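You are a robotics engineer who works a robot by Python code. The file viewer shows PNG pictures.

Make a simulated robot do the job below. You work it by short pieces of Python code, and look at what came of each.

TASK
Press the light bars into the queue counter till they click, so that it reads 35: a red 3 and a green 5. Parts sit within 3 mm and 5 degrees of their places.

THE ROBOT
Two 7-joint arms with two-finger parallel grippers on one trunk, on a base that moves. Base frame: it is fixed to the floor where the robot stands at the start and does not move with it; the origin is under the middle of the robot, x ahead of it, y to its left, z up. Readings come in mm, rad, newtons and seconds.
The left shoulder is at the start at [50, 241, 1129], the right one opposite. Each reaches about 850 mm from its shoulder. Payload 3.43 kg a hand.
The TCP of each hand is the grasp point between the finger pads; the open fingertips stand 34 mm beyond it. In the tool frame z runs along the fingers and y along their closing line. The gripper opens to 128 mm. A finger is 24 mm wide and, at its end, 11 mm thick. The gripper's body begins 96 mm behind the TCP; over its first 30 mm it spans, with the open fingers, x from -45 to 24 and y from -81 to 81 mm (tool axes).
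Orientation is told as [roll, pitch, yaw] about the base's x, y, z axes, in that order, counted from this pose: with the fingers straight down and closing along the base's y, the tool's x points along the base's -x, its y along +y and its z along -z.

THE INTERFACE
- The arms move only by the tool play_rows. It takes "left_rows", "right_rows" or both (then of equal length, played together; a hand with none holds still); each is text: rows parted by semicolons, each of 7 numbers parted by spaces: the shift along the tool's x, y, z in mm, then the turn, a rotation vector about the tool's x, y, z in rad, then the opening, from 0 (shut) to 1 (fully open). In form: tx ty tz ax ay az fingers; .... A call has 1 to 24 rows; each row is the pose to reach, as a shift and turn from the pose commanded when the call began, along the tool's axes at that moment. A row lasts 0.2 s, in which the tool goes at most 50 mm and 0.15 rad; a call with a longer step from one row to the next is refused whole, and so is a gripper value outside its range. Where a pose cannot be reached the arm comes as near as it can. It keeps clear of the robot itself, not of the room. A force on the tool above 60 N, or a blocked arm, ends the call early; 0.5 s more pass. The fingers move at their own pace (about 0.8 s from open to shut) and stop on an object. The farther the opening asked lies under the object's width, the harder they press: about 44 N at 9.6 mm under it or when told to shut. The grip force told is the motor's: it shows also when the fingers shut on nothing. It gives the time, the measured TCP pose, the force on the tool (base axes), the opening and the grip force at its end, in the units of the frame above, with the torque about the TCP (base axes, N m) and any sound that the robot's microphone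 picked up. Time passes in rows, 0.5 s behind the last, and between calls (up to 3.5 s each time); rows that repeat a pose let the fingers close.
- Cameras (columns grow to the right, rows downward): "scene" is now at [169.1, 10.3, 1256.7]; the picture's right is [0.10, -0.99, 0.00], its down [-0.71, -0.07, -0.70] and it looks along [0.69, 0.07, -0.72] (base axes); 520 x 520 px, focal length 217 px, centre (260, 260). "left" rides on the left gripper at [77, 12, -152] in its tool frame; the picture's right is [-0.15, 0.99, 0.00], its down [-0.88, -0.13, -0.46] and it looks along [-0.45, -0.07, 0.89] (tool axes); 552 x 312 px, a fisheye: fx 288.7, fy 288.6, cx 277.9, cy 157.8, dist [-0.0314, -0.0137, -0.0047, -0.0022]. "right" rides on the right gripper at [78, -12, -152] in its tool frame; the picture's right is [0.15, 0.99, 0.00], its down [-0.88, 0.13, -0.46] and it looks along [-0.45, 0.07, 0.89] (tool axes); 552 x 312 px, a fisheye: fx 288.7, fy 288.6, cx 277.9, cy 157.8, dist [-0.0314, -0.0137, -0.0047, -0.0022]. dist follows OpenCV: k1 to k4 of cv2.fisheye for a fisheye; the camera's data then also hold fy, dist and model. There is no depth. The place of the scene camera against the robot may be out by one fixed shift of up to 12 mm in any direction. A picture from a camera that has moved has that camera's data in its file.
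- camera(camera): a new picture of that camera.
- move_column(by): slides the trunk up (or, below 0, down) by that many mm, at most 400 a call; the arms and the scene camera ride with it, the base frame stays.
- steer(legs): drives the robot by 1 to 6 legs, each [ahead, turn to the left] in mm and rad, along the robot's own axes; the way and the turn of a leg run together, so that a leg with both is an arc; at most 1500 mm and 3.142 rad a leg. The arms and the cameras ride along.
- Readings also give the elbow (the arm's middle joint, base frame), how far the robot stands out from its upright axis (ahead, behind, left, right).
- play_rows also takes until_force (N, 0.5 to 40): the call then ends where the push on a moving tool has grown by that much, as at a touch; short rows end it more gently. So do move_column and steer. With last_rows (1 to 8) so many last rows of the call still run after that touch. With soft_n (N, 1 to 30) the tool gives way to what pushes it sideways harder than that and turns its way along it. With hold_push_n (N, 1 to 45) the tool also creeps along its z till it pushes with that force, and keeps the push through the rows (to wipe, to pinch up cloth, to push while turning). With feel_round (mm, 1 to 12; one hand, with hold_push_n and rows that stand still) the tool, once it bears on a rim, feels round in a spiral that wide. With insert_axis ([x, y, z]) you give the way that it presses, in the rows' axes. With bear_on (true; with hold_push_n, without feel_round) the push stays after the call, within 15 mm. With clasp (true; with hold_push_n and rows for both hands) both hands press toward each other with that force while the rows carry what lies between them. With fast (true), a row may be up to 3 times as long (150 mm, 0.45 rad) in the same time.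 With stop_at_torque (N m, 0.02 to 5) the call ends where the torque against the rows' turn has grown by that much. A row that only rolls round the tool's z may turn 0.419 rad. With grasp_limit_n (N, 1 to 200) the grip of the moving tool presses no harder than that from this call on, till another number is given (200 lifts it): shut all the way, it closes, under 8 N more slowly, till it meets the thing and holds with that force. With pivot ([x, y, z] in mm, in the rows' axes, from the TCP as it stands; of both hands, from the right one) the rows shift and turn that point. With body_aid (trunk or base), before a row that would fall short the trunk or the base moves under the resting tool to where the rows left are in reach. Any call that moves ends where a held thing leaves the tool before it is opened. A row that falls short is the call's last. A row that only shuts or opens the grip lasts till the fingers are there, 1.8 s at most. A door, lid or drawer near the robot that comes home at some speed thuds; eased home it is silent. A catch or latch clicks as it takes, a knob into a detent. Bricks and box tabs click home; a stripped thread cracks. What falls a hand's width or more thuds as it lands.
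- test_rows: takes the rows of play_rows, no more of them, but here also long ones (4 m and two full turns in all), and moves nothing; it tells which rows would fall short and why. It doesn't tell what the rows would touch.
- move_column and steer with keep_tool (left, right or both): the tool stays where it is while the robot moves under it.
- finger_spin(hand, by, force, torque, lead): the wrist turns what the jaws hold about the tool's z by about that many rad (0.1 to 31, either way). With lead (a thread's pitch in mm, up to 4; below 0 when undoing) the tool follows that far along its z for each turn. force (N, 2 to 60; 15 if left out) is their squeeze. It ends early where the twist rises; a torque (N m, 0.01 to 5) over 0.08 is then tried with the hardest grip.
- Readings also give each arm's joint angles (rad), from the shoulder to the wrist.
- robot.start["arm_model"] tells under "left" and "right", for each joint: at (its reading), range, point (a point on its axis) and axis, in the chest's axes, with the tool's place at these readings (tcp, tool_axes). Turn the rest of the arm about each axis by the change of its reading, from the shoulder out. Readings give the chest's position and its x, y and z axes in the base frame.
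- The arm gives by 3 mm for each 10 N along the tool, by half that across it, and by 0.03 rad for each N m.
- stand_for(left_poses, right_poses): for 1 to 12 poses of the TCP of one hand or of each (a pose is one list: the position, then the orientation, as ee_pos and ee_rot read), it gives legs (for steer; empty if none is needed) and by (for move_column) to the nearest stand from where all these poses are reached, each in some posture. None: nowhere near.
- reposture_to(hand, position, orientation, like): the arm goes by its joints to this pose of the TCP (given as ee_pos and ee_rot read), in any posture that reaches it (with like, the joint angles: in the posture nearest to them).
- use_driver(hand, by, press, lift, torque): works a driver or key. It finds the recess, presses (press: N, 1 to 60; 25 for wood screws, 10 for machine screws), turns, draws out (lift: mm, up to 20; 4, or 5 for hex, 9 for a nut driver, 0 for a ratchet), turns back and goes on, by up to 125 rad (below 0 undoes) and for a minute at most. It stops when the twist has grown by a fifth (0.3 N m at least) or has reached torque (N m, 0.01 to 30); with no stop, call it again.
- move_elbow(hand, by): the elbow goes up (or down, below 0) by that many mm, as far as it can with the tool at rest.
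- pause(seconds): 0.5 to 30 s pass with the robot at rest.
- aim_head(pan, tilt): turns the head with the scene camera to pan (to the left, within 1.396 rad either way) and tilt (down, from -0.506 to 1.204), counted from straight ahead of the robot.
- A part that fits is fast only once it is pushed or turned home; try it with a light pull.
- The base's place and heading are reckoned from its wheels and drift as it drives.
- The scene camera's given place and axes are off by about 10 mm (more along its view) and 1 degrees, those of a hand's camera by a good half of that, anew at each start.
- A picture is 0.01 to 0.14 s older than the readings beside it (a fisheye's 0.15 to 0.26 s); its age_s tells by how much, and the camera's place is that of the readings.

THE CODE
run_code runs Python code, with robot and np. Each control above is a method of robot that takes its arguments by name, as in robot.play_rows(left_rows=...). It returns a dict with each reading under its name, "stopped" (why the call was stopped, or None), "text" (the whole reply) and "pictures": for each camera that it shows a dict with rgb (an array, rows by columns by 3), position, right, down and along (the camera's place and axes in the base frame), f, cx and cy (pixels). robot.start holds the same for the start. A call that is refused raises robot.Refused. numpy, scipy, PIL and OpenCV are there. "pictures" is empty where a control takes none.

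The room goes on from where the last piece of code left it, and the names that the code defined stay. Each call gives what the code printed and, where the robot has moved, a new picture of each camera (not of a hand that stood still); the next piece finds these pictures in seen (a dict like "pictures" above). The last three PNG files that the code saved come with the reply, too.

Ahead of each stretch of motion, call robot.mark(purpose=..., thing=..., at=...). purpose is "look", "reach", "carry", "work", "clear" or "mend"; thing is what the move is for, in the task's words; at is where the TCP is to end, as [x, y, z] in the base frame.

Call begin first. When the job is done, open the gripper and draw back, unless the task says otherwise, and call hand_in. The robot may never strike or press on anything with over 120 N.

Request:
begin()

```text
The code runs in /workdir/runs/start0.
t: 0.0
left_ee_pos: [395.0, 195.0, 1081.2]
left_ee_rot: [-0.002, 0.0, 0.002]
left_ft_force: [0.1, 0.1, -0.1]
left_moment: [-0.03, 0.02, -0.04]
left_width: 127.8
left_grasp_force: 0.0
left_joint angles: [1.784, 0.757, -1.21, 1.868, -1.251, 1.998, -1.932]
left_elbow: [282.2, 441.6, 1186.0]
right_ee_pos: [480.6, -167.1, 1022.1]
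right_ee_rot: [0.001, 0.001, 0.0]
right_ft_force: [0.2, -0.4, 0.5]
right_moment: [0.02, 0.01, 0.03]
right_width: 127.8
right_grasp_force: 0.0
right_joint angles: [1.593, 0.578, -1.192, 1.597, -1.539, 1.962, -2.114]
right_elbow: [318.3, -398.4, 1141.6]
trunk travel left (down, up): [-301.0, 100.0]
robot x, y, heading: [0.5, 0.0, 0.001]
stands out: [526.0, 280.0, 509.0, 466.0]
chest position: [0.1, 0.3, 1128.3]
chest axes: [[1.0, 0.0, 0.0], [0.0, 1.0, 0.0], [0.0, 0.0, 1.0]]
head pan, tilt: [0.103, 0.798]
at 0 s; pictures: scene, right, left
```

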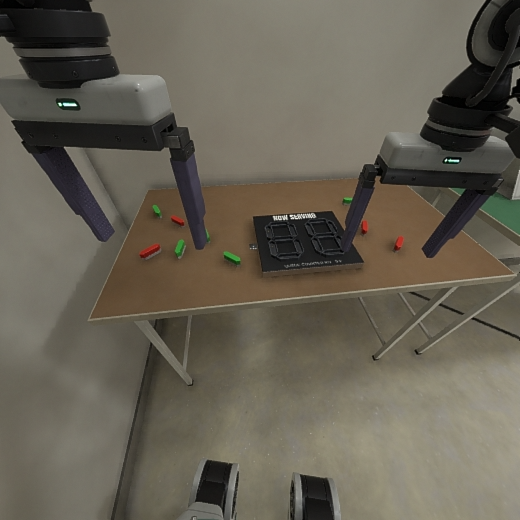

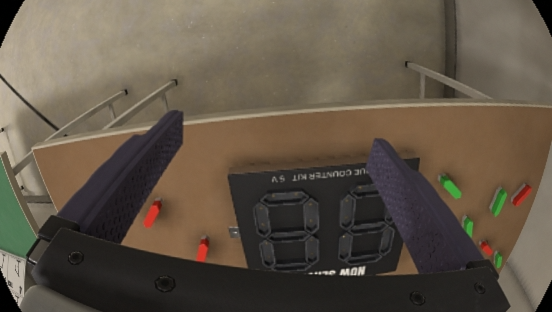

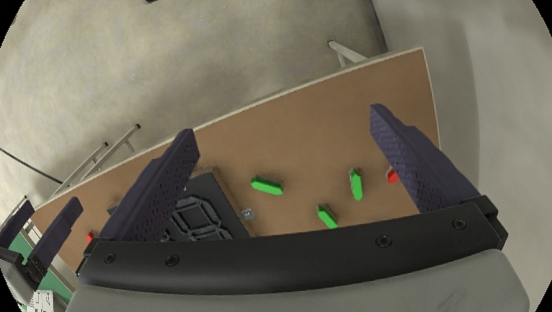

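```python
import cv2, os
from PIL import Image
S=robot.start
print(S.keys())
for k,p in S['pictures'].items():
    print(k,{a:(b if a!='rgb' else b.shape) for a,b in p.items()})
print(S['arm_model'])
def save(name,img,box=None,s=3):
    if box is not None:
        img=img[box[1]:box[3],box[0]:box[2]]
    Image.fromarray(cv2.resize(np.ascontiguousarray(img),None,fx=s,fy=s,interpolation=cv2.INTER_CUBIC)).save(name)
save('a.png',S['pictures']['scene']['rgb'],(110,170,430,300),5)
save('b.png',S['pictures']['right']['rgb'],None,3)
save('c.png',S['pictures']['left']['rgb'],None,3)
print(os.getcwd())
```

```text
dict_keys(['stopped', 'text', 't', 'left_ee_pos', 'left_ee_rot', 'left_ft_force', 'left_moment', 'left_width', 'left_grasp_force', 'left_joint angles', 'left_elbow', 'right_ee_pos', 'right_ee_rot', 'right_ft_force', 'right_moment', 'right_width', 'right_grasp_force', 'right_joint angles', 'right_elbow', 'trunk travel left (down, up)', 'robot x, y, heading', 'stands out', 'chest position', 'chest axes', 'head pan, tilt', 'pictures', 'arm_model'])
scene {'position': array([ 169.1,   10.3, 1256.7]), 'right': array([ 0.1029, -0.9947,  0.    ]), 'down': array([-0.7125, -0.0737, -0.6978]), 'along': array([ 0.6941,  0.0718, -0.7163]), 'f': 217.0, 'cx': 260.0, 'cy': 260.0, 'age_s': 0.106, 'rgb': (520, 520, 3)}
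right {'position': array([ 400.8, -178.7, 1175.1]), 'right': array([-1.462e-01,  9.892e-01, -1.000e-04]), 'down': array([0.8804, 0.1302, 0.4562]), 'along': array([ 0.4513,  0.0666, -0.89  ]), 'f': 288.7, 'cx': 277.9, 'cy': 157.8, 'fy': 288.6, 'dist': array([-0.0314, -0.0137, -0.0047, -0.0022]), 'model': 'fisheye', 'age_s': 0.234, 'rgb': (312, 552, 3)}
left {'position': array([ 317.9,  204.6, 1232.7]), 'right': array([1.464e-01, 9.892e-01, 5.000e-04]), 'down': array([ 0.8799, -0.1305,  0.457 ]), 'along': array([ 0.4521, -0.0666, -0.8895]), 'f': 288.7, 'cx': 277.9, 'cy': 157.8, 'fy': 288.6, 'dist': array([-0.0314, -0.0137, -0.0047, -0.0022]), 'model': 'fisheye', 'age_s': 0.172, 'rgb': (312, 552, 3)}
{'left': {'at': [1.78285, 0.758, -1.20969, 1.86663, -1.2507, 1.99858, -1.93278], 'range': [[-1.15192, 2.96706], [-0.40143, 2.56563], [-2.56563, 2.56563], [0.03491, 2.51327], [-2.86234, 2.86234], [-2.00713, 2.00713], [-3.00197, 3.00197]], 'point': [[50.0, 176.7, 0.0], [50.0, 241.1, 0.0], [116.0, 305.1, 14.2], [281.2, 440.7, 57.0], [329.0, 368.2, 102.6], [395.0, 194.7, 187.3], [395.0, 194.7, 132.3]], 'axis': [[0.0, -1.0, 0.0], [-0.2105, 0.0, 0.9776], [-0.71, -0.6874, -0.1529], [0.4343, -0.2565, -0.8635], [-0.3232, 0.8504, -0.4152], [0.9347, 0.3553, 0.0002], [-0.0003, 0.0003, 1.0]], 'slides': [False, False, False, False, False, False, False], 'tcp': [395.0, 194.7, -48.7], 'tool_axes': [[-1.0, -0.0013, -0.0003], [-0.0013, 1.0, -0.0003], [0.0003, -0.0003, -1.0]]}, 'right': {'at': [1.59366, 0.57788, -1.19119, 1.59663, -1.53938, 1.9621, -2.1129], 'range': [[-1.15192, 2.96706], [-0.40143, 2.56563], [-2.56563, 2.56563], [0.03491, 2.51327], [-2.86234, 2.86234], [-2.00713, 2.00713], [-3.00197, 3.00197]], 'point': [[50.0, -176.8, 0.0], [50.0, -241.2, 0.0], [127.9, -292.0, 1.8], [319.6, -394.9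, 13.6], [382.4, -329.4, 50.8], [479.7, -167.9, 128.6], [479.7, -167.9, 73.6]], 'axis': [[0.0, -1.0, 0.0], [0.0229, 0.0, -0.9997], [0.8374, -0.5463, 0.0192], [-0.2236, -0.3103, 0.924], [0.477, 0.7918, 0.3814], [-0.8566, 0.516, 0.0001], [-0.0001, 0.0, -1.0]], 'slides': [False, False, False, False, False, False, False], 'tcp': [479.7, -167.9, -107.4], 'tool_axes': [[-1.0, 0.0001, 0.0001], [0.0001, 1.0, 0.0], [-0.0001, 0.0, -1.0]]}}
/workdir/runs/start0
at 0 s; pictures: a.png, b.png, c.png
```

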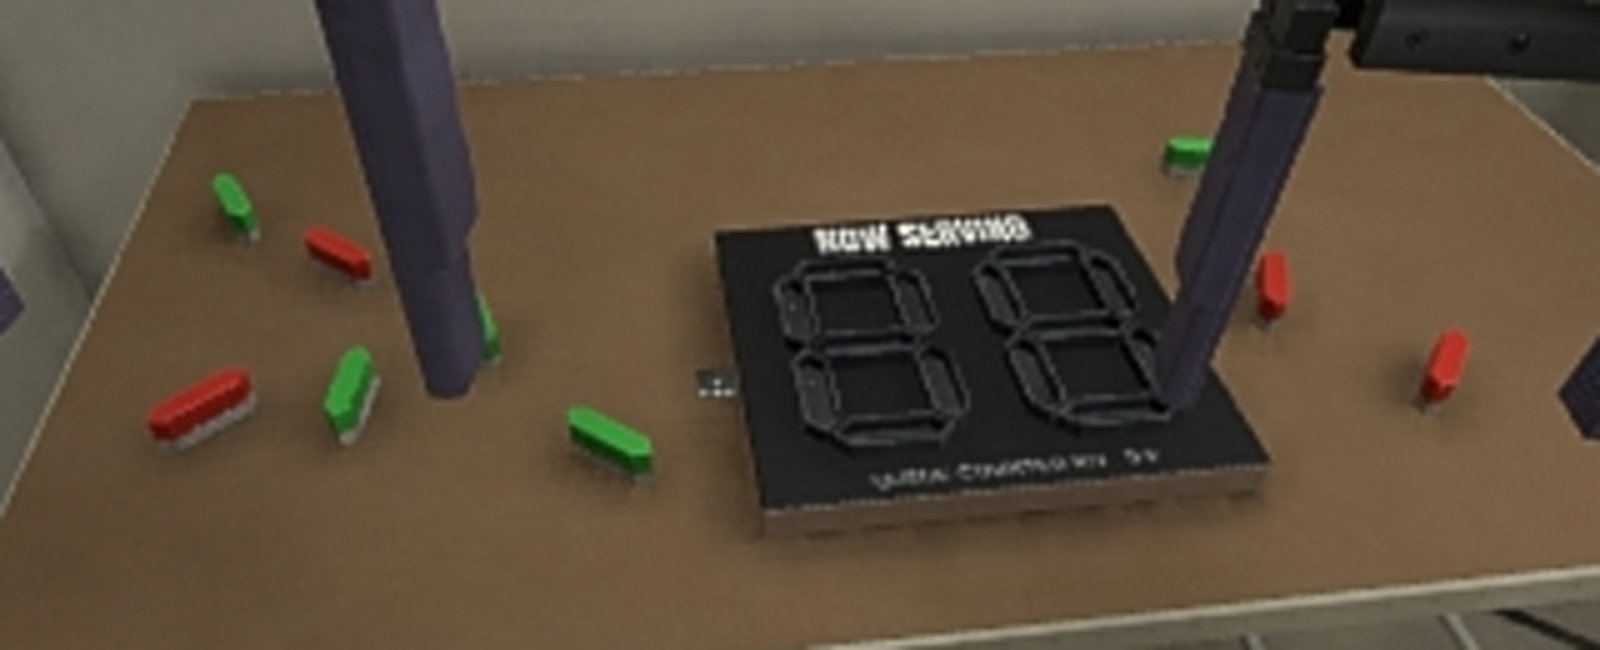

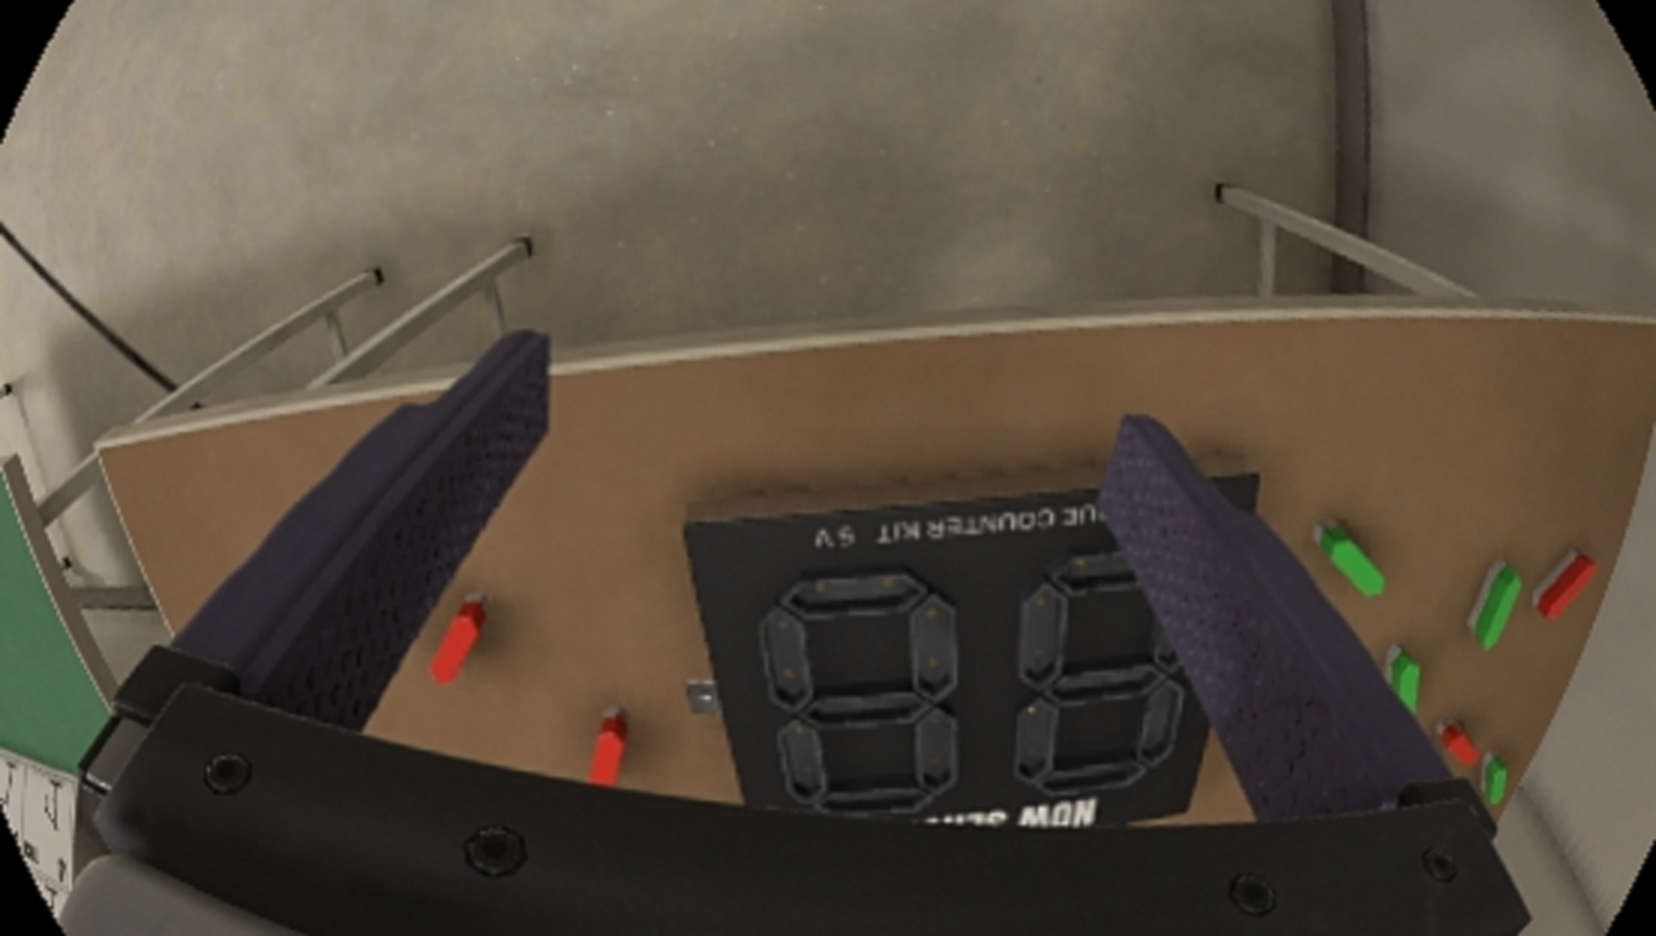

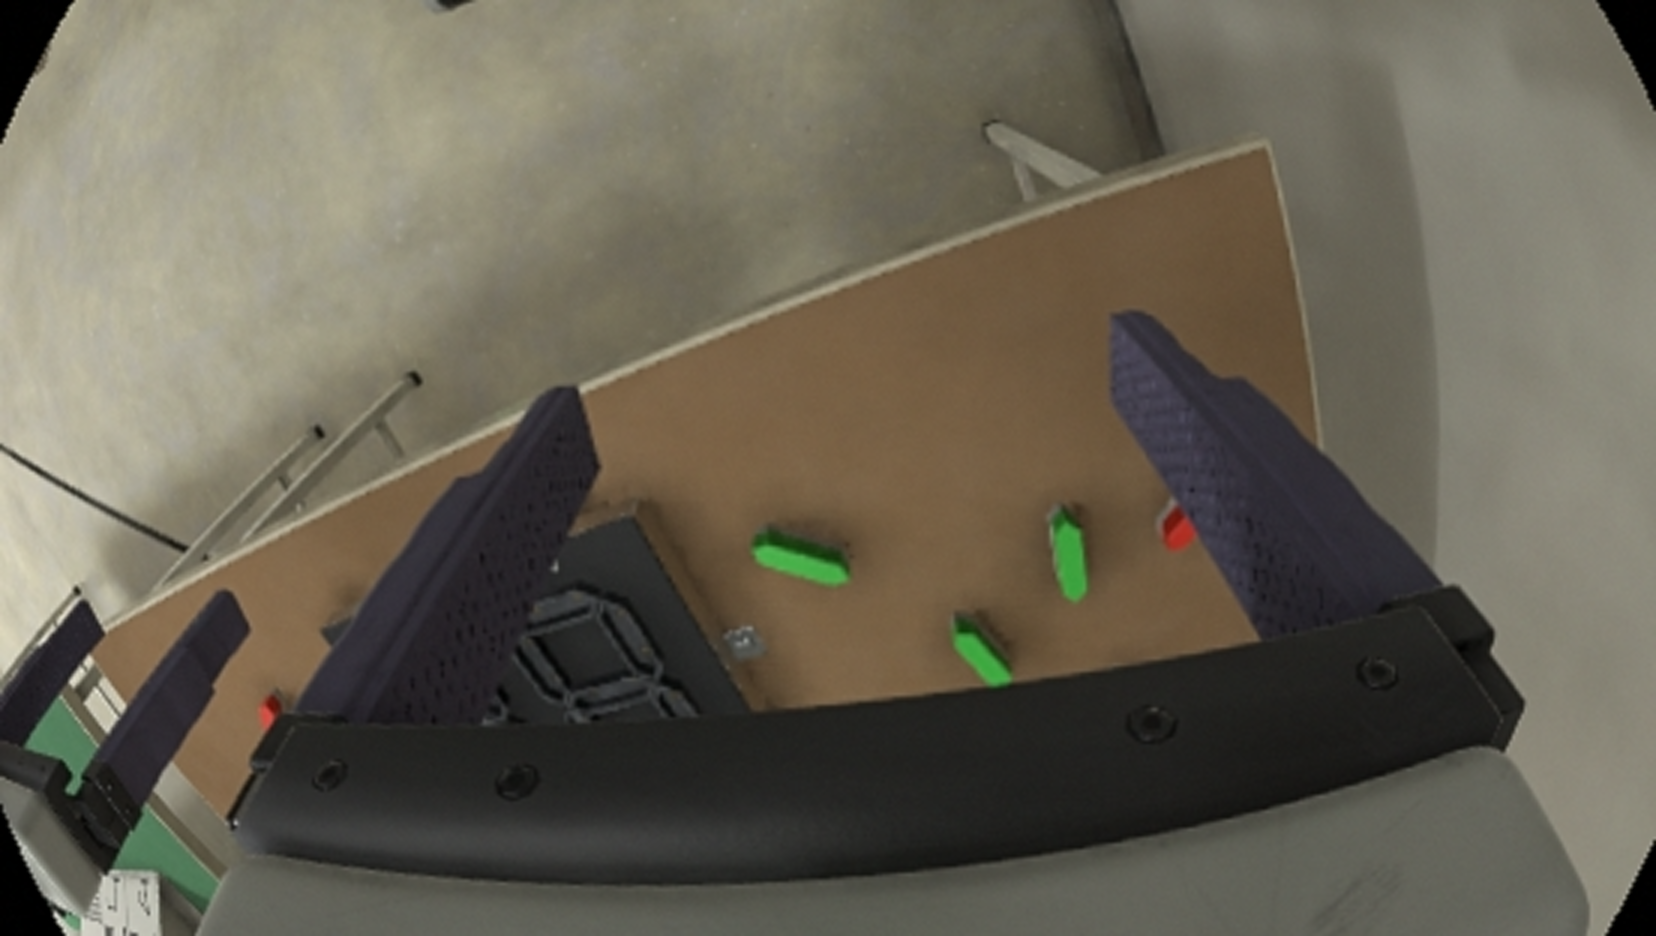

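```python
from scipy.spatial.transform import Rotation as Rot
from scipy.optimize import least_squares
np.set_printoptions(precision=2,suppress=True,linewidth=160)
def camR(p): return np.array([p['right'],p['down'],p['along']]).T
def rays(p,uv):
    uv=np.atleast_2d(np.array(uv,float))
    if p.get('model')=='fisheye':
        x=(uv[:,0]-p['cx'])/p['f']; y=(uv[:,1]-p['cy'])/p['fy']
        td=np.hypot(x,y); th=td.copy(); k=p['dist']
        for _ in range(12):
            t2=th*th
            f=th*(1+k[0]*t2+k[1]*t2**2+k[2]*t2**3+k[3]*t2**4)-td
            df=1+3*k[0]*t2+5*k[1]*t2**2+7*k[2]*t2**3+9*k[3]*t2**4
            th-=f/df
        s=np.sin(th)/np.maximum(td,1e-9)
        d=np.c_[x*s,y*s,np.cos(th)]
    else:
        d=np.c_[(uv[:,0]-p['cx'])/p['f'],(uv[:,1]-p['cy'])/p['f'],np.ones(len(uv))]
        d/=np.linalg.norm(d,axis=1)[:,None]
    return d@camR(p).T
def proj(p,X):
    X=np.atleast_2d(np.array(X,float))
    c=(X-p['position'])@camR(p)
    if p.get('model')=='fisheye':
        r=np.hypot(c[:,0],c[:,1]); th=np.arctan2(r,c[:,2]); k=p['dist']; t2=th*th
        td=th*(1+k[0]*t2+k[1]*t2**2+k[2]*t2**3+k[3]*t2**4)
        s=td/np.maximum(r,1e-9)
        return np.c_[p['cx']+p['f']*c[:,0]*s,p['cy']+p['fy']*c[:,1]*s]
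    return np.c_[p['cx']+p['f']*c[:,0]/c[:,2],p['cy']+p['f']*c[:,1]/c[:,2]]
def onz(p,uv,z):
    d=rays(p,uv); t=(z-p['position'][2])/d[:,2]
    return p['position']+d*t[:,None]
def tri(obs):
    A=np.zeros((3,3));b=np.zeros(3)
    for p,uv in obs:
        d=rays(p,uv)[0];M=np.eye(3)-np.outer(d,d);A+=M;b+=M@p['position']
    X=np.linalg.solve(A,b)
    return X,[np.round(proj(p,X)[0]-uv,1) for p,uv in obs]
def grab(cam,n=1):
    ps=[robot.camera(camera=cam) for _ in range(n)]
    p=dict(ps[-1]['pictures'][cam])
    p['rgbf']=np.mean([q['pictures'][cam]['rgb'].astype(np.float32) for q in ps],axis=0)
    p['rgb']=p['rgbf'].round().astype(np.uint8)
    p['r']={k:v for k,v in ps[-1].items() if k!='pictures'}
    return p
P0={c:grab(c,4) for c in ['scene','left','right']}
print(P0['scene']['r'])
sc=lambda x,y:np.array([110+(x+.5)/5-.5,170+(y+.5)/5-.5])
h3=lambda x,y:np.array([(x+.5)/3-.5,(y+.5)/3-.5])
s_,l_,r_=P0['scene'],P0['left'],P0['right']
print('green1',tri([(s_,sc(610,432)),(l_,h3(800,563)),(r_,h3(1355,563))]))
print('green2',tri([(s_,sc(348,380)),(l_,h3(1072,563)),(r_,h3(1500,607))]))
print('red r',tri([(s_,sc(1448,358)),(r_,h3(457,648))]))
print('corner FL',tri([(s_,sc(762,511)),(l_,h3(637,516)),(r_,h3(1259,473))]))
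print('corner FR',tri([(s_,sc(1270,461)),(r_,h3(684,521))]))
print('tab',tri([(s_,sc(716,384)),(l_,h3(743,641))]))
print('table corner',tri([(s_,np.array([89,319.])),(l_,h3(1268,143))]))
print('table corner',tri([(s_,np.array([516,275.])),(r_,h3(98,445))]))
```

```text
{'stopped': None, 'text': 'taken', 'taken': ''}
green1 (array([586.52, 140.84, 826.52]), [array([-2.7,  1.6]), array([-2.5,  5.2]), array([-0.9, -2. ])])
green2 (array([606.97, 296.46, 831.2 ]), [array([-1.8,  1.9]), array([-1.9,  4.6]), array([ 0. , -0.6])])
red r (array([ 697.48, -342.17,  840.4 ]), [array([-1.8, -1.6]), array([-2.4, -3.3])])
corner FL (array([544.04,  53.32, 821.61]), [array([-3.6,  0.8]), array([-3. ,  4.3]), array([-2.2, -2.8])])
corner FR (array([ 600.77, -220.94,  838.67]), [array([-1.4, -1.4]), array([-2.1, -3. ])])
tab (array([662.14,  89.38, 794.23]), [array([-1.7,  2.6]), array([-2. ,  4.5])])
table corner (array([374.26, 425.25, 809.51]), [array([-1.6,  0.6]), array([-1.1,  1.2])])
table corner (array([ 672.52, -712.78,  753.11]), [array([-1.8,  0.2]), array([-1.2, -0.1])])
at 0 s; pictures: none, as the robot has not moved
```

```python
# joint adjustment of the three start cameras
obsl={
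'g1':[(0,sc(610,432)),(1,h3(800,563)),(2,h3(1355,563))],
'g2':[(0,sc(348,380)),(1,h3(1072,563)),(2,h3(1500,607))],
'g3':[(1,h3(982,658)),(2,h3(1407,683))],
'g4':[(0,sc(230,196)),(2,h3(1496,783))],
'g5':[(0,sc(1198,146))],
'r1':[(0,sc(198,397)),(2,h3(1568,587))],
'r2':[(0,sc(337,247)),(2,h3(1463,750))],
'r3':[(0,sc(1448,358)),(2,h3(457,648))],
'r4':[(0,sc(1275,275)),(2,h3(606,760))],
'cFL':[(0,sc(762,511)),(1,h3(637,516)),(2,h3(1259,473))],
'cFR':[(0,sc(1270,461)),(2,h3(684,521)),(1,h3(320,631))],
'cBL':[(0,sc(714,233))],
'cBR':[(0,sc(1111,204))],
'tFL':[(0,np.array([89,319.])),(1,h3(1268,143))],
'tFR':[(0,np.array([516,275.])),(2,h3(98,445))],
'tBL':[(0,sc(193,99))],
'tabL':[(0,sc(716,384)),(1,h3(743,641))],
'tabR':[(2,h3(703,696))],
'f1':[(0,np.array([190,385.])),(1,h3(990,128)),(2,h3(1220,191))],
'f2':[(0,np.array([375,359.])),(1,h3(415,378)),(2,h3(528,245))],
'f3':[(0,np.array([418,353.])),(1,h3(319,431)),(2,h3(378,274))],
}
cams=[s_,l_,r_]
def adj(p,d):
    q=dict(p);R=Rot.from_rotvec(d[3:]).as_matrix()
    q['position']=p['position']+d[:3]
    for k in['right','down','along']:q[k]=R@p[k]
    return q
names=list(obsl)
def zof(n,z): return {'g':z[0],'r':z[0],'c':z[1],'t':z[2],'f':8}[n[0]]
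def res(v):
    cs=[adj(cams[i],v[6*i:6*i+6]) for i in range(3)]
    z=v[18:21];out=[]
    for j,n in enumerate(names):
        X=np.r_[v[21+2*j:23+2*j],zof(n,z)]
        for i,uv in obsl[n]: out+=list((proj(cs[i],X)[0]-uv)/0.7)
    out+=list(v[0:3]/8)+list(v[3:6]/0.015)
    for i in(1,2): out+=list(v[6*i:6*i+3]/4)+list(v[6*i+3:6*i+6]/0.008)
    return np.array(out)
v0=np.r_[np.zeros(18),825,820,800,np.concatenate([onz(cams[obsl[n][0][0]],obsl[n][0][1],zof(n,[825,820,800]))[0,:2] for n in names])]
sol=least_squares(res,v0,x_scale='jac')
v=sol.x;print(sol.cost,len(sol.fun))
for i in range(3):print(v[6*i:6*i+3],np.degrees(v[6*i+3:6*i+6]))
print(v[18:21])
L0={n:np.r_[v[21+2*j:23+2*j],zof(n,v[18:21])] for j,n in enumerate(names)}
for n in L0:print(n,L0[n])
for a,b in[('cFL','cFR'),('cBL','cBR'),('cFL','cBL'),('cFR','cBR'),('tFL','tFR'),('tFL','tBL')]:
    d=L0[b]-L0[a];print(a,b,np.linalg.norm(d),np.degrees(np.arctan2(d[1],d[0])))
camadj0=[v[6*i:6*i+6] for i in range(3)]
def topview(p,z,x0,x1,y0,y1,s=2,img=None):
    xs=np.arange(x1,x0,-1/s);ys=np.arange(y1,y0,-1/s)
    Y,X=np.meshgrid(ys,xs)
    uv=proj(p,np.c_[X.ravel(),Y.ravel(),np.full(X.size,z)]).astype(np.float32).reshape(*X.shape,2)
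    return cv2.remap(p['rgb'] if img is None else img,uv[...,0],uv[...,1],cv2.INTER_CUBIC)
save('a.png',topview(adj(s_,camadj0[0]),v[18],300,1200,-700,600,1),s=1)
save('b.png',s_['rgb'],s=2)
```

```text
12.33788393833142 106
[ 6.18  9.62 -6.63] [-0.53  0.29  0.29]
[-1.46 -1.4   4.54] [-0.76 -0.63  0.08]
[-0.09 -1.01 -2.79] [ 0.17  0.53 -0.12]
[828.79 826.23 802.68]
g1 [584.17 139.27 828.79]
g2 [606.6  295.62 828.79]
g3 [669.4  238.7  828.79]
g4 [781.4  444.79 828.79]
g5 [ 932.02 -235.75  828.79]
r1 [585.52 374.44 828.79]
r2 [734.31 351.75 828.79]
r3 [ 704.81 -341.86  828.79]
r4 [ 772.95 -257.39  828.79]
cFL [541.68  52.61 826.23]
cFR [ 606.36 -218.87  826.23]
cBL [781.6  107.79 826.23]
cBR [ 849.62 -162.88  826.23]
tFL [376.2  425.22 802.68]
tFR [ 630.95 -636.99  802.68]
tBL [952.42 564.81 802.68]
tabL [656.42  89.11 802.68]
tabR [ 734.23 -205.28  802.68]
f1 [445.09 393.39   8.  ]
f2 [ 680.31 -574.81    8.  ]
f3 [ 740.44 -825.89    8.  ]
cFL cFR 279.08057417119153 -76.59884172081473
cBL cBR 279.08579595284056 -75.8928369389183
cFL cBL 246.17626547287324 12.951312626721228
cFR cBR 249.61487612320542 12.96117441807648
tFL tFR 1092.3231386946704 -76.5134971099182
tFL tBL 592.8879205630146 13.617989271658345
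at 0 s; pictures: a.png, b.png
```

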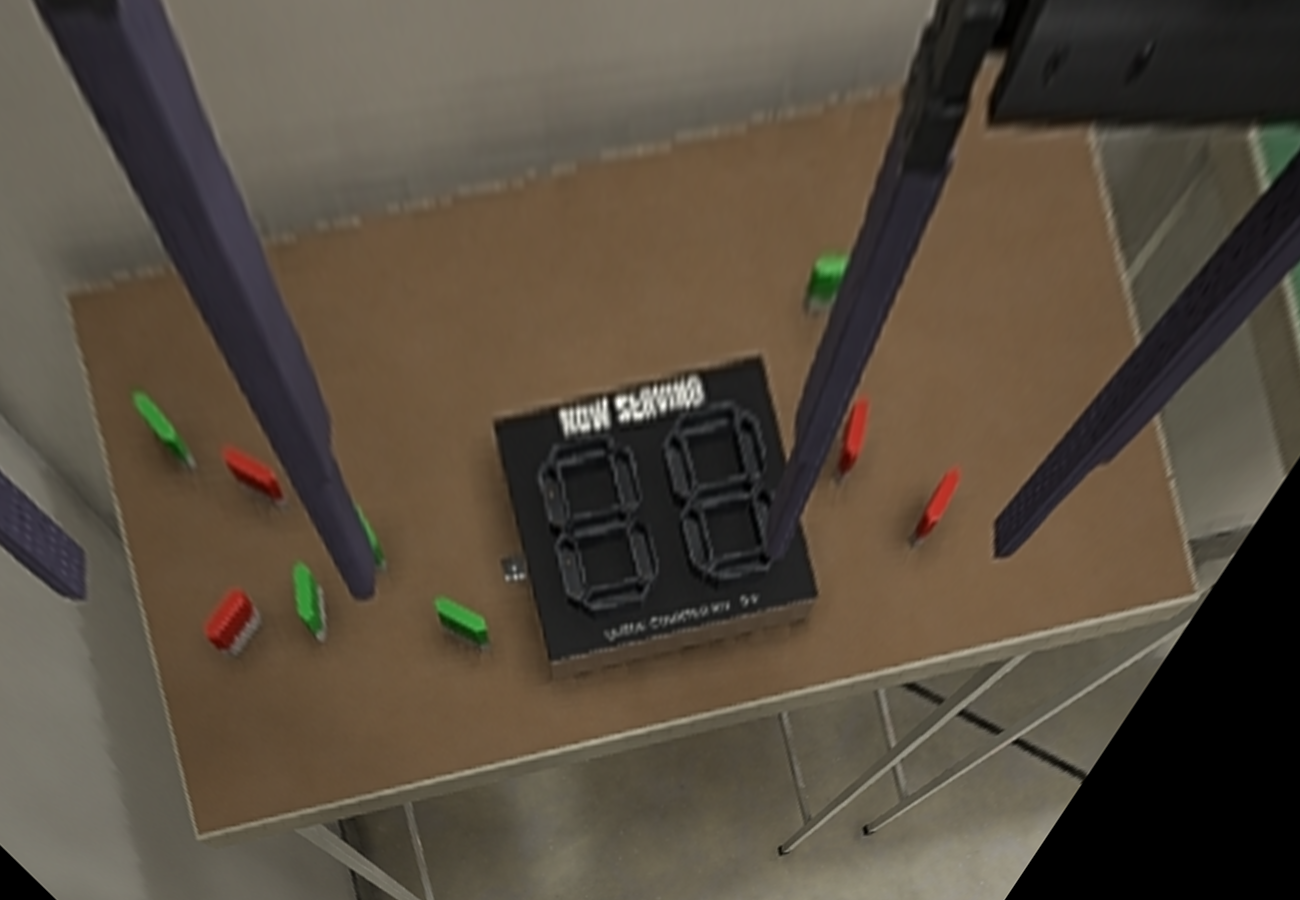

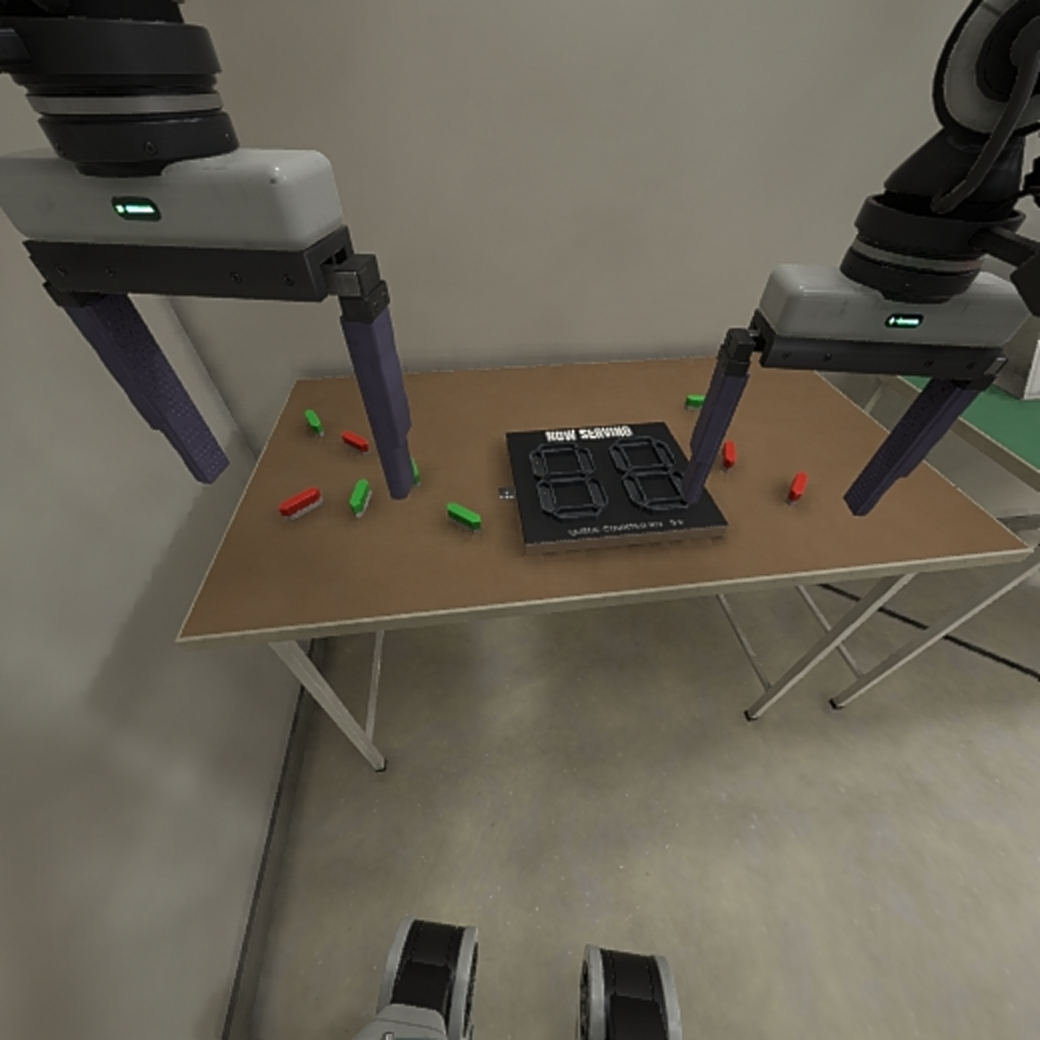

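```python
sa=adj(s_,camadj0[0]);la=adj(l_,camadj0[1]);ra=adj(r_,camadj0[2])
th=np.radians(13.4);ex=np.array([np.cos(th),np.sin(th),0]);ey=np.array([-np.sin(th),np.cos(th),0])
T=lambda X:np.c_[np.atleast_2d(X)@ex,np.atleast_2d(X)@ey]
w=onz(sa,[(118,517),(137,425),(156,343)],0);print(w,T(w))
w=onz(ra,[h3(1333,20),h3(1335,280)],0);print(w,T(w))
for n in L0:print(n,T(L0[n]))
print('wheels',onz(sa,[(222,461),(312,474)],150),onz(sa,[(222,461),(312,474)],250))
def pose(n,yaw=0): return [L0[n][0],L0[n][1],850,0,0,yaw]
cen=(L0['cFL']+L0['cBR'])/2
r=robot.stand_for(left_poses=[pose(n,.2) for n in['g1','g2','g3','g4','r1','r2']]+[[780,-100,850,0,0,-1.3],[630,-130,850,0,0,.2]],right_poses=[pose(n,.2) for n in['r3','r4','g5']]+[[760,20,850,0,0,1.8]])
print(r)
save('a.png',s_['rgb'],(100,400,420,520),4)
```

```text
[[ -8.93 520.71   0.  ]
 [259.91 587.15   0.  ]
 [635.82 667.83   0.  ]] [[111.99 508.6 ]
 [388.91 510.93]
 [773.28 502.3 ]]
[[126.39 535.7    0.  ]
 [530.99 640.32   0.  ]] [[247.1  491.82]
 [664.93 499.83]]
g1 [[600.54   0.09]]
g2 [[658.59 147.  ]]
g3 [[706.49  77.07]]
g4 [[863.21 251.59]]
g5 [[ 852.01 -445.32]]
r1 [[656.35 228.55]]
r2 [[795.83 172.  ]]
r3 [[ 606.39 -495.89]]
r4 [[ 692.25 -429.51]]
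cFL [[539.13 -74.35]]
cFR [[ 539.13 -353.44]]
cBL [[785.3  -76.28]]
cBR [[ 788.74 -355.35]]
tFL [[464.5  326.46]]
tFR [[ 466.15 -765.87]]
tBL [[1057.39  328.71]]
tabL [[659.2  -65.44]]
tabR [[ 666.66 -369.85]]
f1 [[524.14 279.54]]
f2 [[ 528.58 -716.82]]
f3 [[ 528.88 -975.  ]]
wheels [[ 182.05  153.05  150.  ]
 [ 183.38 -177.95  150.  ]] [[ 181.44  140.94  250.  ]
 [ 182.64 -159.97  250.  ]]
{'stopped': None, 'text': 'legs: [[0.0, -0.38], [403.9, 0.0], [0.0, 0.642]]\nby: 100.0', 'legs': [[0.0, -0.38], [403.9, 0.0], [0.0, 0.642]], 'by': 100.0, 'pictures': {}}
at 0 s; pictures: scene, a.png
```

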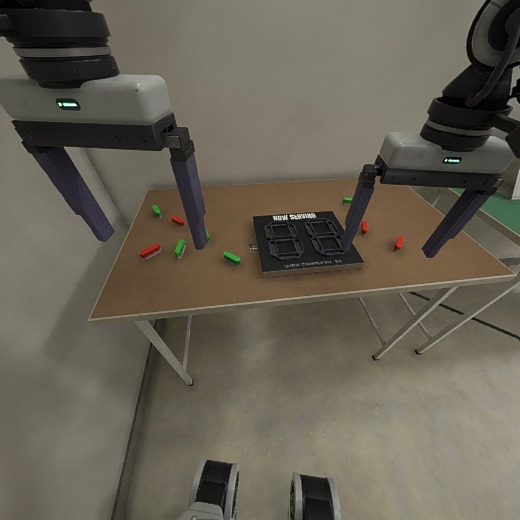

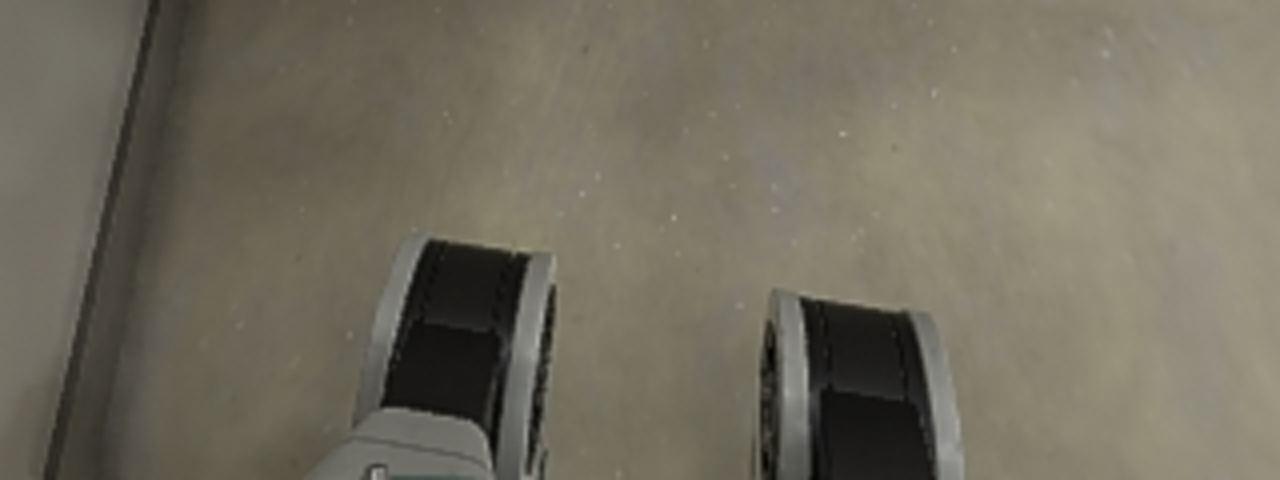

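```python
robot.mark(purpose="look",thing="light bars and queue counter",at=[395,195,1081])
r=robot.aim_head(pan=-0.08,tilt=1.08)
print(r['text'])
s1=grab('scene',4)
print({a:b for a,b in s1.items() if a not in('rgb','rgbf','r')})
save('a.png',s1['rgb'],s=2)
save('b.png',topview(adj(s1,camadj0[0]),828,300,1200,-700,600,1),s=1)
```

```text
t: 1.2
left_ee_pos: [395.0, 195.0, 1081.2]
left_ee_rot: [-0.002, 0.0, 0.002]
left_ft_force: [0.3, -0.7, -0.8]
left_moment: [-0.01, 0.01, 0.02]
left_width: 127.8
left_grasp_force: 0.1
left_joint angles: [1.782, 0.757, -1.21, 1.868, -1.251, 1.998, -1.932]
left_elbow: [282.2, 441.6, 1186.0]
right_ee_pos: [480.6, -167.1, 1022.1]
right_ee_rot: [0.001, 0.001, 0.0]
right_ft_force: [-0.2, -0.2, -0.5]
right_moment: [-0.05, 0.03, 0.0]
right_width: 127.8
right_grasp_force: 0.0
right_joint angles: [1.593, 0.578, -1.192, 1.597, -1.539, 1.962, -2.114]
right_elbow: [318.3, -398.4, 1141.6]
trunk travel left (down, up): [-301.0, 100.0]
robot x, y, heading: [0.5, 0.0, 0.001]
stands out: [526.0, 280.0, 509.0, 466.0]
chest position: [0.1, 0.3, 1128.3]
chest axes: [[1.0, 0.0, 0.0], [0.0, 1.0, 0.0], [0.0, 0.0, 1.0]]
head pan, tilt: [-0.08, 1.079]
{'position': array([ 147.1,   -6.2, 1231.7]), 'right': array([-0.08, -1.  ,  0.  ]), 'down': array([-0.88,  0.07, -0.47]), 'along': array([ 0.47, -0.04, -0.88]), 'f': 217.0, 'cx': 260.0, 'cy': 260.0, 'age_s': 0.124}
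at 1 s; pictures: scene, a.png, b.png
```

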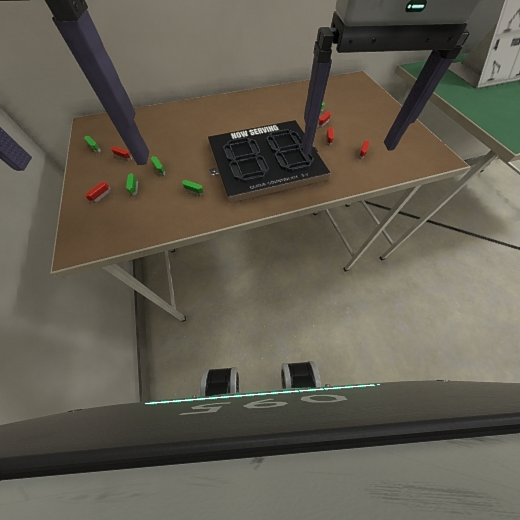

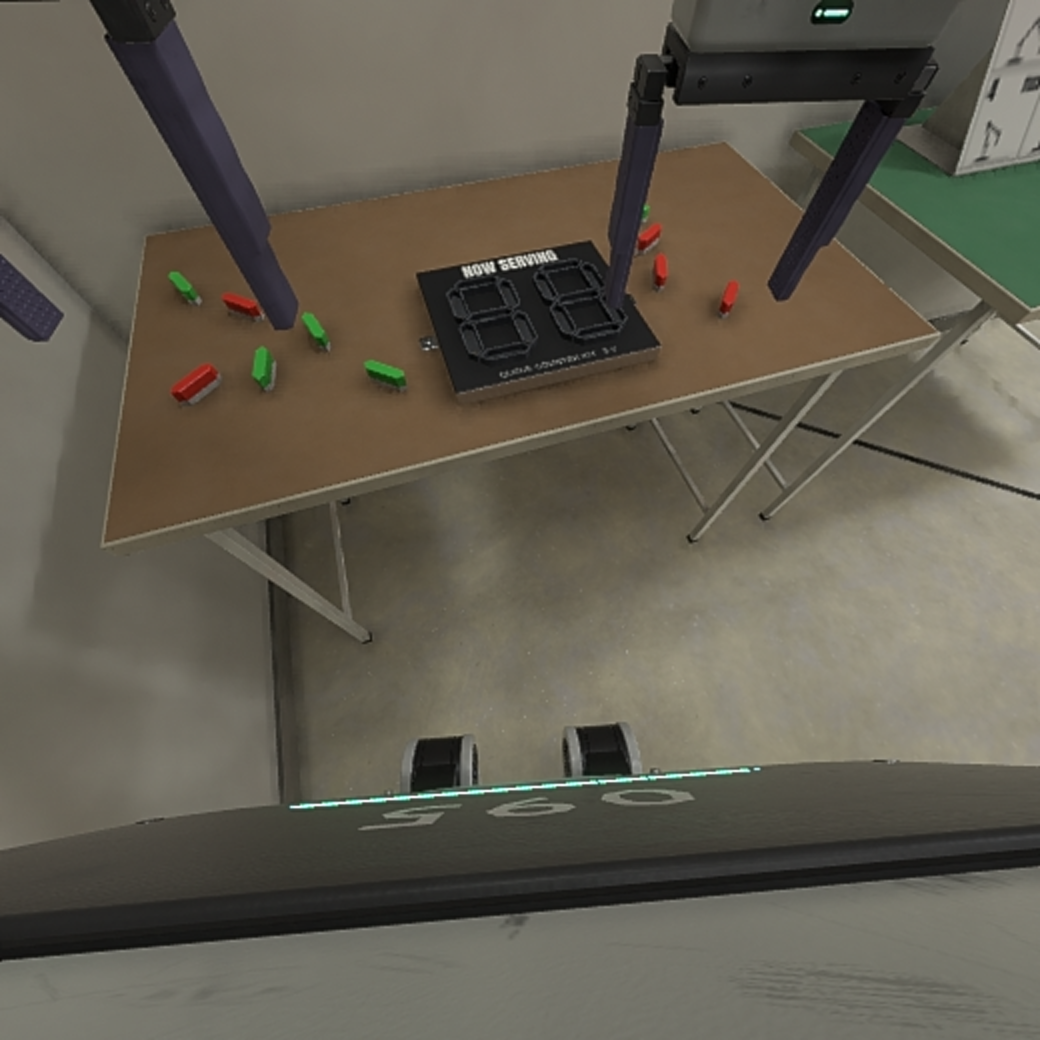

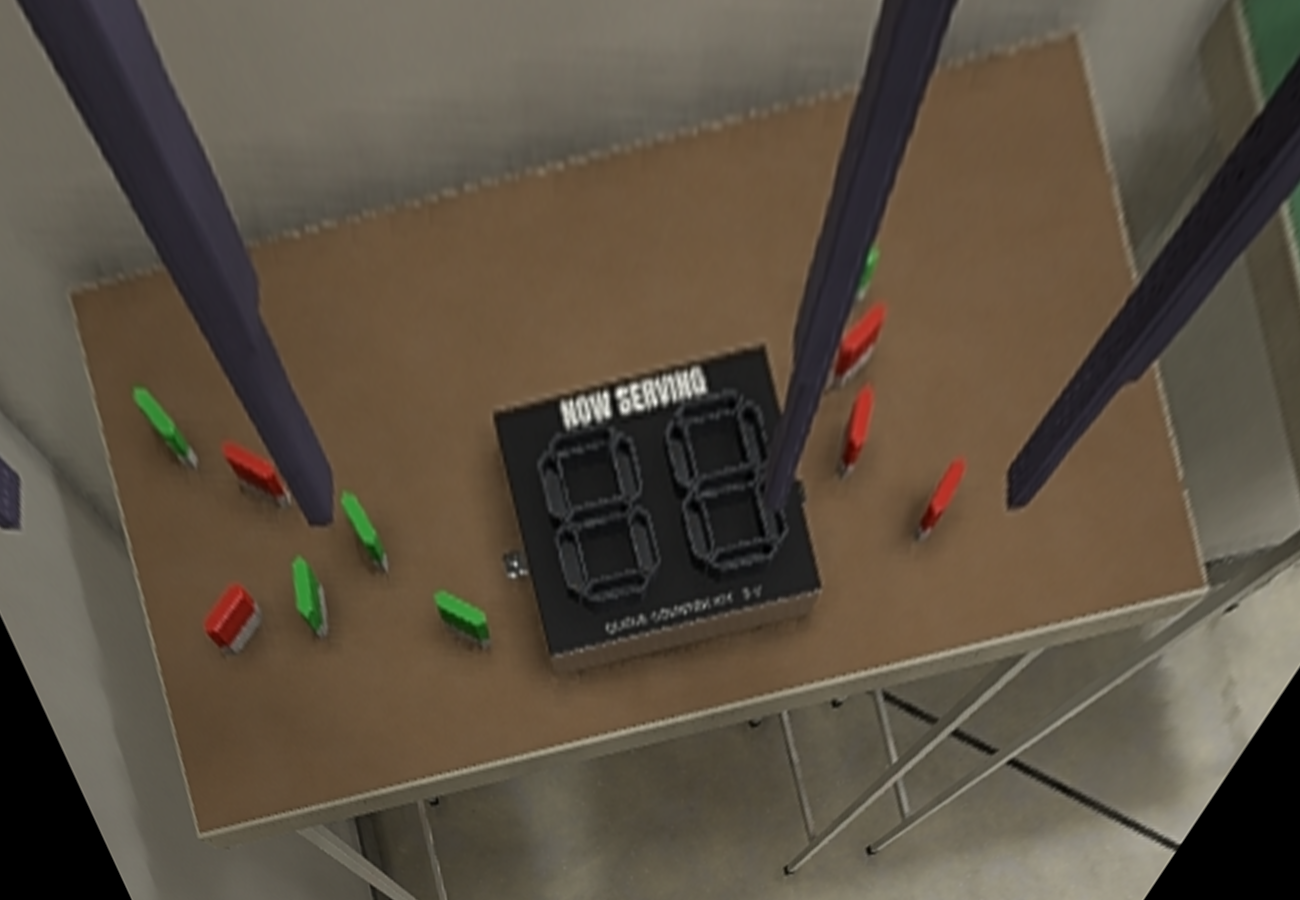

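```python
s1a=adj(s1,camadj0[0])
L0['r5']=np.array([863,-258,828.8])
print('knee',tri([(s_,np.array([221,461.])),(s1,np.array([221.5,368.]))]),tri([(s_,np.array([313,474.5])),(s1,np.array([298,362.5]))]))
print('knee2',tri([(s_,np.array([221,461.])),(s1,np.array([221.5,368.])),(l_,h3(450,6))]))
AM=S['arm_model']
def fk(h,q):
    m=AM[h];Rm=np.eye(3);t=np.zeros(3);pts=[]
    for i in range(7):
        a=np.array(m['axis'][i]);p=np.array(m['point'][i])
        pts.append(Rm@p+t)
        Ri=Rot.from_rotvec(a/np.linalg.norm(a)*(q[i]-m['at'][i])).as_matrix()
        t=Rm@(p-Ri@p)+t;Rm=Rm@Ri
    return Rm@np.array(m['tcp'])+t,Rm@np.array(m['tool_axes']).T,np.array(pts)
R0=np.diag([-1.,1,-1])
def Rof(rpy): return Rot.from_euler('xyz',rpy).as_matrix()@R0
for h in['left','right']:
    print(fk(h,S[h+'_joint angles'])[0]+S['chest position'],S[h+'_ee_pos'])
    q=np.array(AM[h]['at']);
    for q4 in[0.035,0.3,0.5,0.8]:
        q[3]=q4;p=fk(h,q)[2];print(q4,np.linalg.norm(p[5]-p[1]),np.linalg.norm(p[5]-p[0]))
for u in[250,270,290]:
  for vv in[-130,-160,-190]:
    dl=lambda X:np.hypot(X[0]-u-50,X[1]-vv-241);dr=lambda X:np.hypot(X[0]-u-50,X[1]-vv+241)
    print(u,vv,'L',[int(dl(T(L0[n])[0])) for n in['g1','g2','g3','g4','r1','r2']],[int(dl(X)) for X in[(735,-280),(665,-280),(630,-315)]],'R',[int(dr(T(L0[n])[0])) for n in['r3','r4','r5','g5']],[int(dr(X)) for X in[(735,-150),(665,-150)]])
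```

```text
knee (array([177.63, 107.62, 514.68]), [array([0.8, 0.1]), array([-0.7,  0.1])]) (array([ 175.97, -123.76,  494.92]), [array([0.8, 0.8]), array([-0.7, -0.4])])
knee2 (array([194.53,  50.99, 839.46]), [array([ 13.3, -17.6]), array([  2.4, -20.5]), array([  6.9, -35. ])])
[ 394.96  194.52 1079.8 ] [395.0, 195.0, 1081.2]
0.035 610.7538585922854 655.9856702684878
0.3 609.2632803918605 648.7450357242561
0.5 601.0594792324489 635.7945731022132
0.8 577.5386090784552 604.6186483912434
[ 479.57 -167.62 1020.38] [480.6, -167.1, 1022.1]
0.035 610.5663784400325 647.1724757845102
0.3 609.1044841574923 639.1921860260313
0.5 600.9242106750772 625.7811828250137
0.8 577.4411004339848 594.0815549485965
250 -130 L [320, 360, 407, 580, 375, 499] [584, 534, 538] R [330, 396, 486, 556] [487, 426]
250 -160 L [311, 364, 406, 588, 385, 504] [565, 513, 515] R [320, 393, 482, 553] [502, 442]
250 -190 L [304, 371, 407, 597, 398, 510] [546, 492, 492] R [313, 392, 480, 552] [517, 460]
270 -130 L [301, 340, 387, 561, 356, 479] [570, 521, 526] R [312, 376, 466, 537] [470, 409]
270 -160 L [291, 344, 386, 569, 367, 484] [550, 499, 502] R [301, 373, 462, 533] [485, 426]
270 -190 L [285, 351, 387, 579, 380, 490] [530, 478, 479] R [293, 372, 460, 532] [501, 444]
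290 -130 L [283, 320, 368, 541, 337, 459] [555, 508, 515] R [294, 357, 446, 517] [452, 393]
290 -160 L [272, 325, 366, 550, 349, 464] [535, 485, 490] R [282, 353, 442, 513] [468, 410]
290 -190 L [265, 332, 367, 560, 362, 471] [515, 463, 466] R [274, 352, 440, 512] [484, 429]
at 1 s; pictures: none, as the robot has not moved
```

```python
def sim(legs):
    x=y=h=0
    for d,a in legs:
        c=d*np.sinc(a/2/np.pi);x+=c*np.cos(h+a/2);y+=c*np.sin(h+a/2);h+=a
    return np.array([x,y,h])
goal=np.r_[(270*ex-175*ey)[:2],th]
f=lambda v:[[30,v[0]],[v[1],0.3],[70,v[2]]]
so=least_squares(lambda v:(sim(f(v))-goal)*[1,1,300],[-.55,220,.48])
legs=[[round(float(a),1),round(float(b),3)] for a,b in f(so.x)];print(legs,goal)
robot.mark(purpose="reach",thing="light bars and queue counter",at=[float(x) for x in goal*[1,1,0]+395*ex+195*ey+[0,0,1081]])
r=robot.steer(legs=legs)
print(r['text']);last=r
```

```text
[[30.0, -0.591], [228.4, 0.3], [70.0, 0.525]] [ 303.21 -107.66    0.23]
t: 6.4
left_ee_pos: [644.7, 173.3, 1080.0]
left_ee_rot: [0.0, -0.001, 0.242]
left_ft_force: [-0.2, 0.1, 1.0]
left_moment: [-0.01, -0.03, -0.04]
left_width: 127.8
left_grasp_force: 0.1
left_joint angles: [1.782, 0.757, -1.208, 1.866, -1.251, 2.0, -1.934]
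left_elbow: [476.4, 385.6, 1185.9]
right_ee_pos: [812.4, -158.2, 1021.9]
right_ee_rot: [0.0, 0.001, 0.242]
right_ft_force: [-0.2, -1.0, 0.1]
right_moment: [-0.02, -0.02, 0.0]
right_width: 127.8
right_grasp_force: 0.1
right_joint angles: [1.593, 0.578, -1.19, 1.595, -1.539, 1.963, -2.114]
right_elbow: [711.8, -415.8, 1141.7]
trunk travel left (down, up): [-301.0, 100.0]
robot x, y, heading: [307.5, -109.2, 0.24]
stands out: [527.0, 280.0, 509.0, 466.0]
chest position: [306.3, -109.0, 1129.4]
chest axes: [[0.9713, 0.2378, 0.0], [-0.2378, 0.9713, 0.0001], [0.0, -0.0001, 1.0]]
head pan, tilt: [-0.08, 1.079]
at 6 s; pictures: scene, right, left
```

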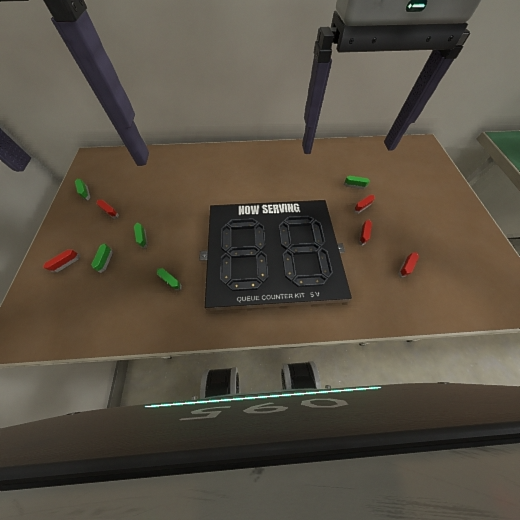

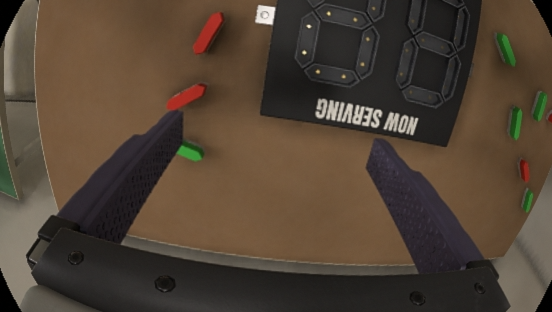

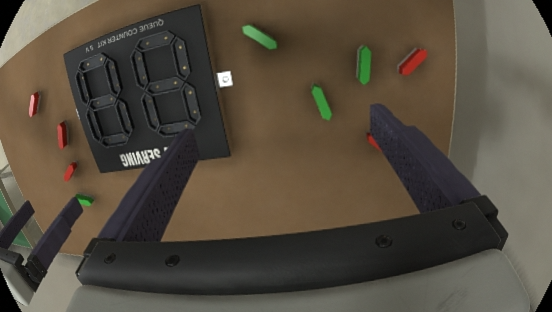

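```python
P1={c:grab(c,8) for c in ['scene','left','right']}
for h in['left','right']:
    P1[h]['ee']=(np.array(last[h+'_ee_pos']),np.array(last[h+'_ee_rot']));P1[h]['h']=h
    P0[h]['ee']=(np.array(S[h+'_ee_pos']),np.array(S[h+'_ee_rot']));P0[h]['h']=h
    for P in(P0,P1):
        p=P[h];Rm=Rof(p['ee'][1]);print(h,Rm.T@(p['position']-p['ee'][0]));print((Rm.T@camR(p)).T*1000)
save('a.png',P1['scene']['rgb'],(30,160,440,330),4)
save('b.png',P1['right']['rgb'],(150,0,552,200),4)
save('c.png',P1['left']['rgb'],(20,0,440,220),4)
```

```text
left [  77.08    9.45 -151.52]
[[-148.38  988.9    -2.48]
 [-879.64 -133.17 -456.73]
 [-451.97  -65.72  889.63]]
left [  78.66   12.04 -152.98]
[[-145.05  989.47    1.55]
 [-881.34 -128.44 -454.72]
 [-449.6   -67.32  890.65]]
right [  79.95  -11.45 -152.93]
[[ 146.2   989.2     1.24]
 [-879.94  130.66 -456.95]
 [-452.19   65.71  889.61]]
right [  78.07  -11.05 -152.12]
[[ 145.31  989.46    2.55]
 [-880.05  130.39 -456.78]
 [-452.21   64.11  889.55]]
at 6 s; pictures: a.png, b.png, c.png
```

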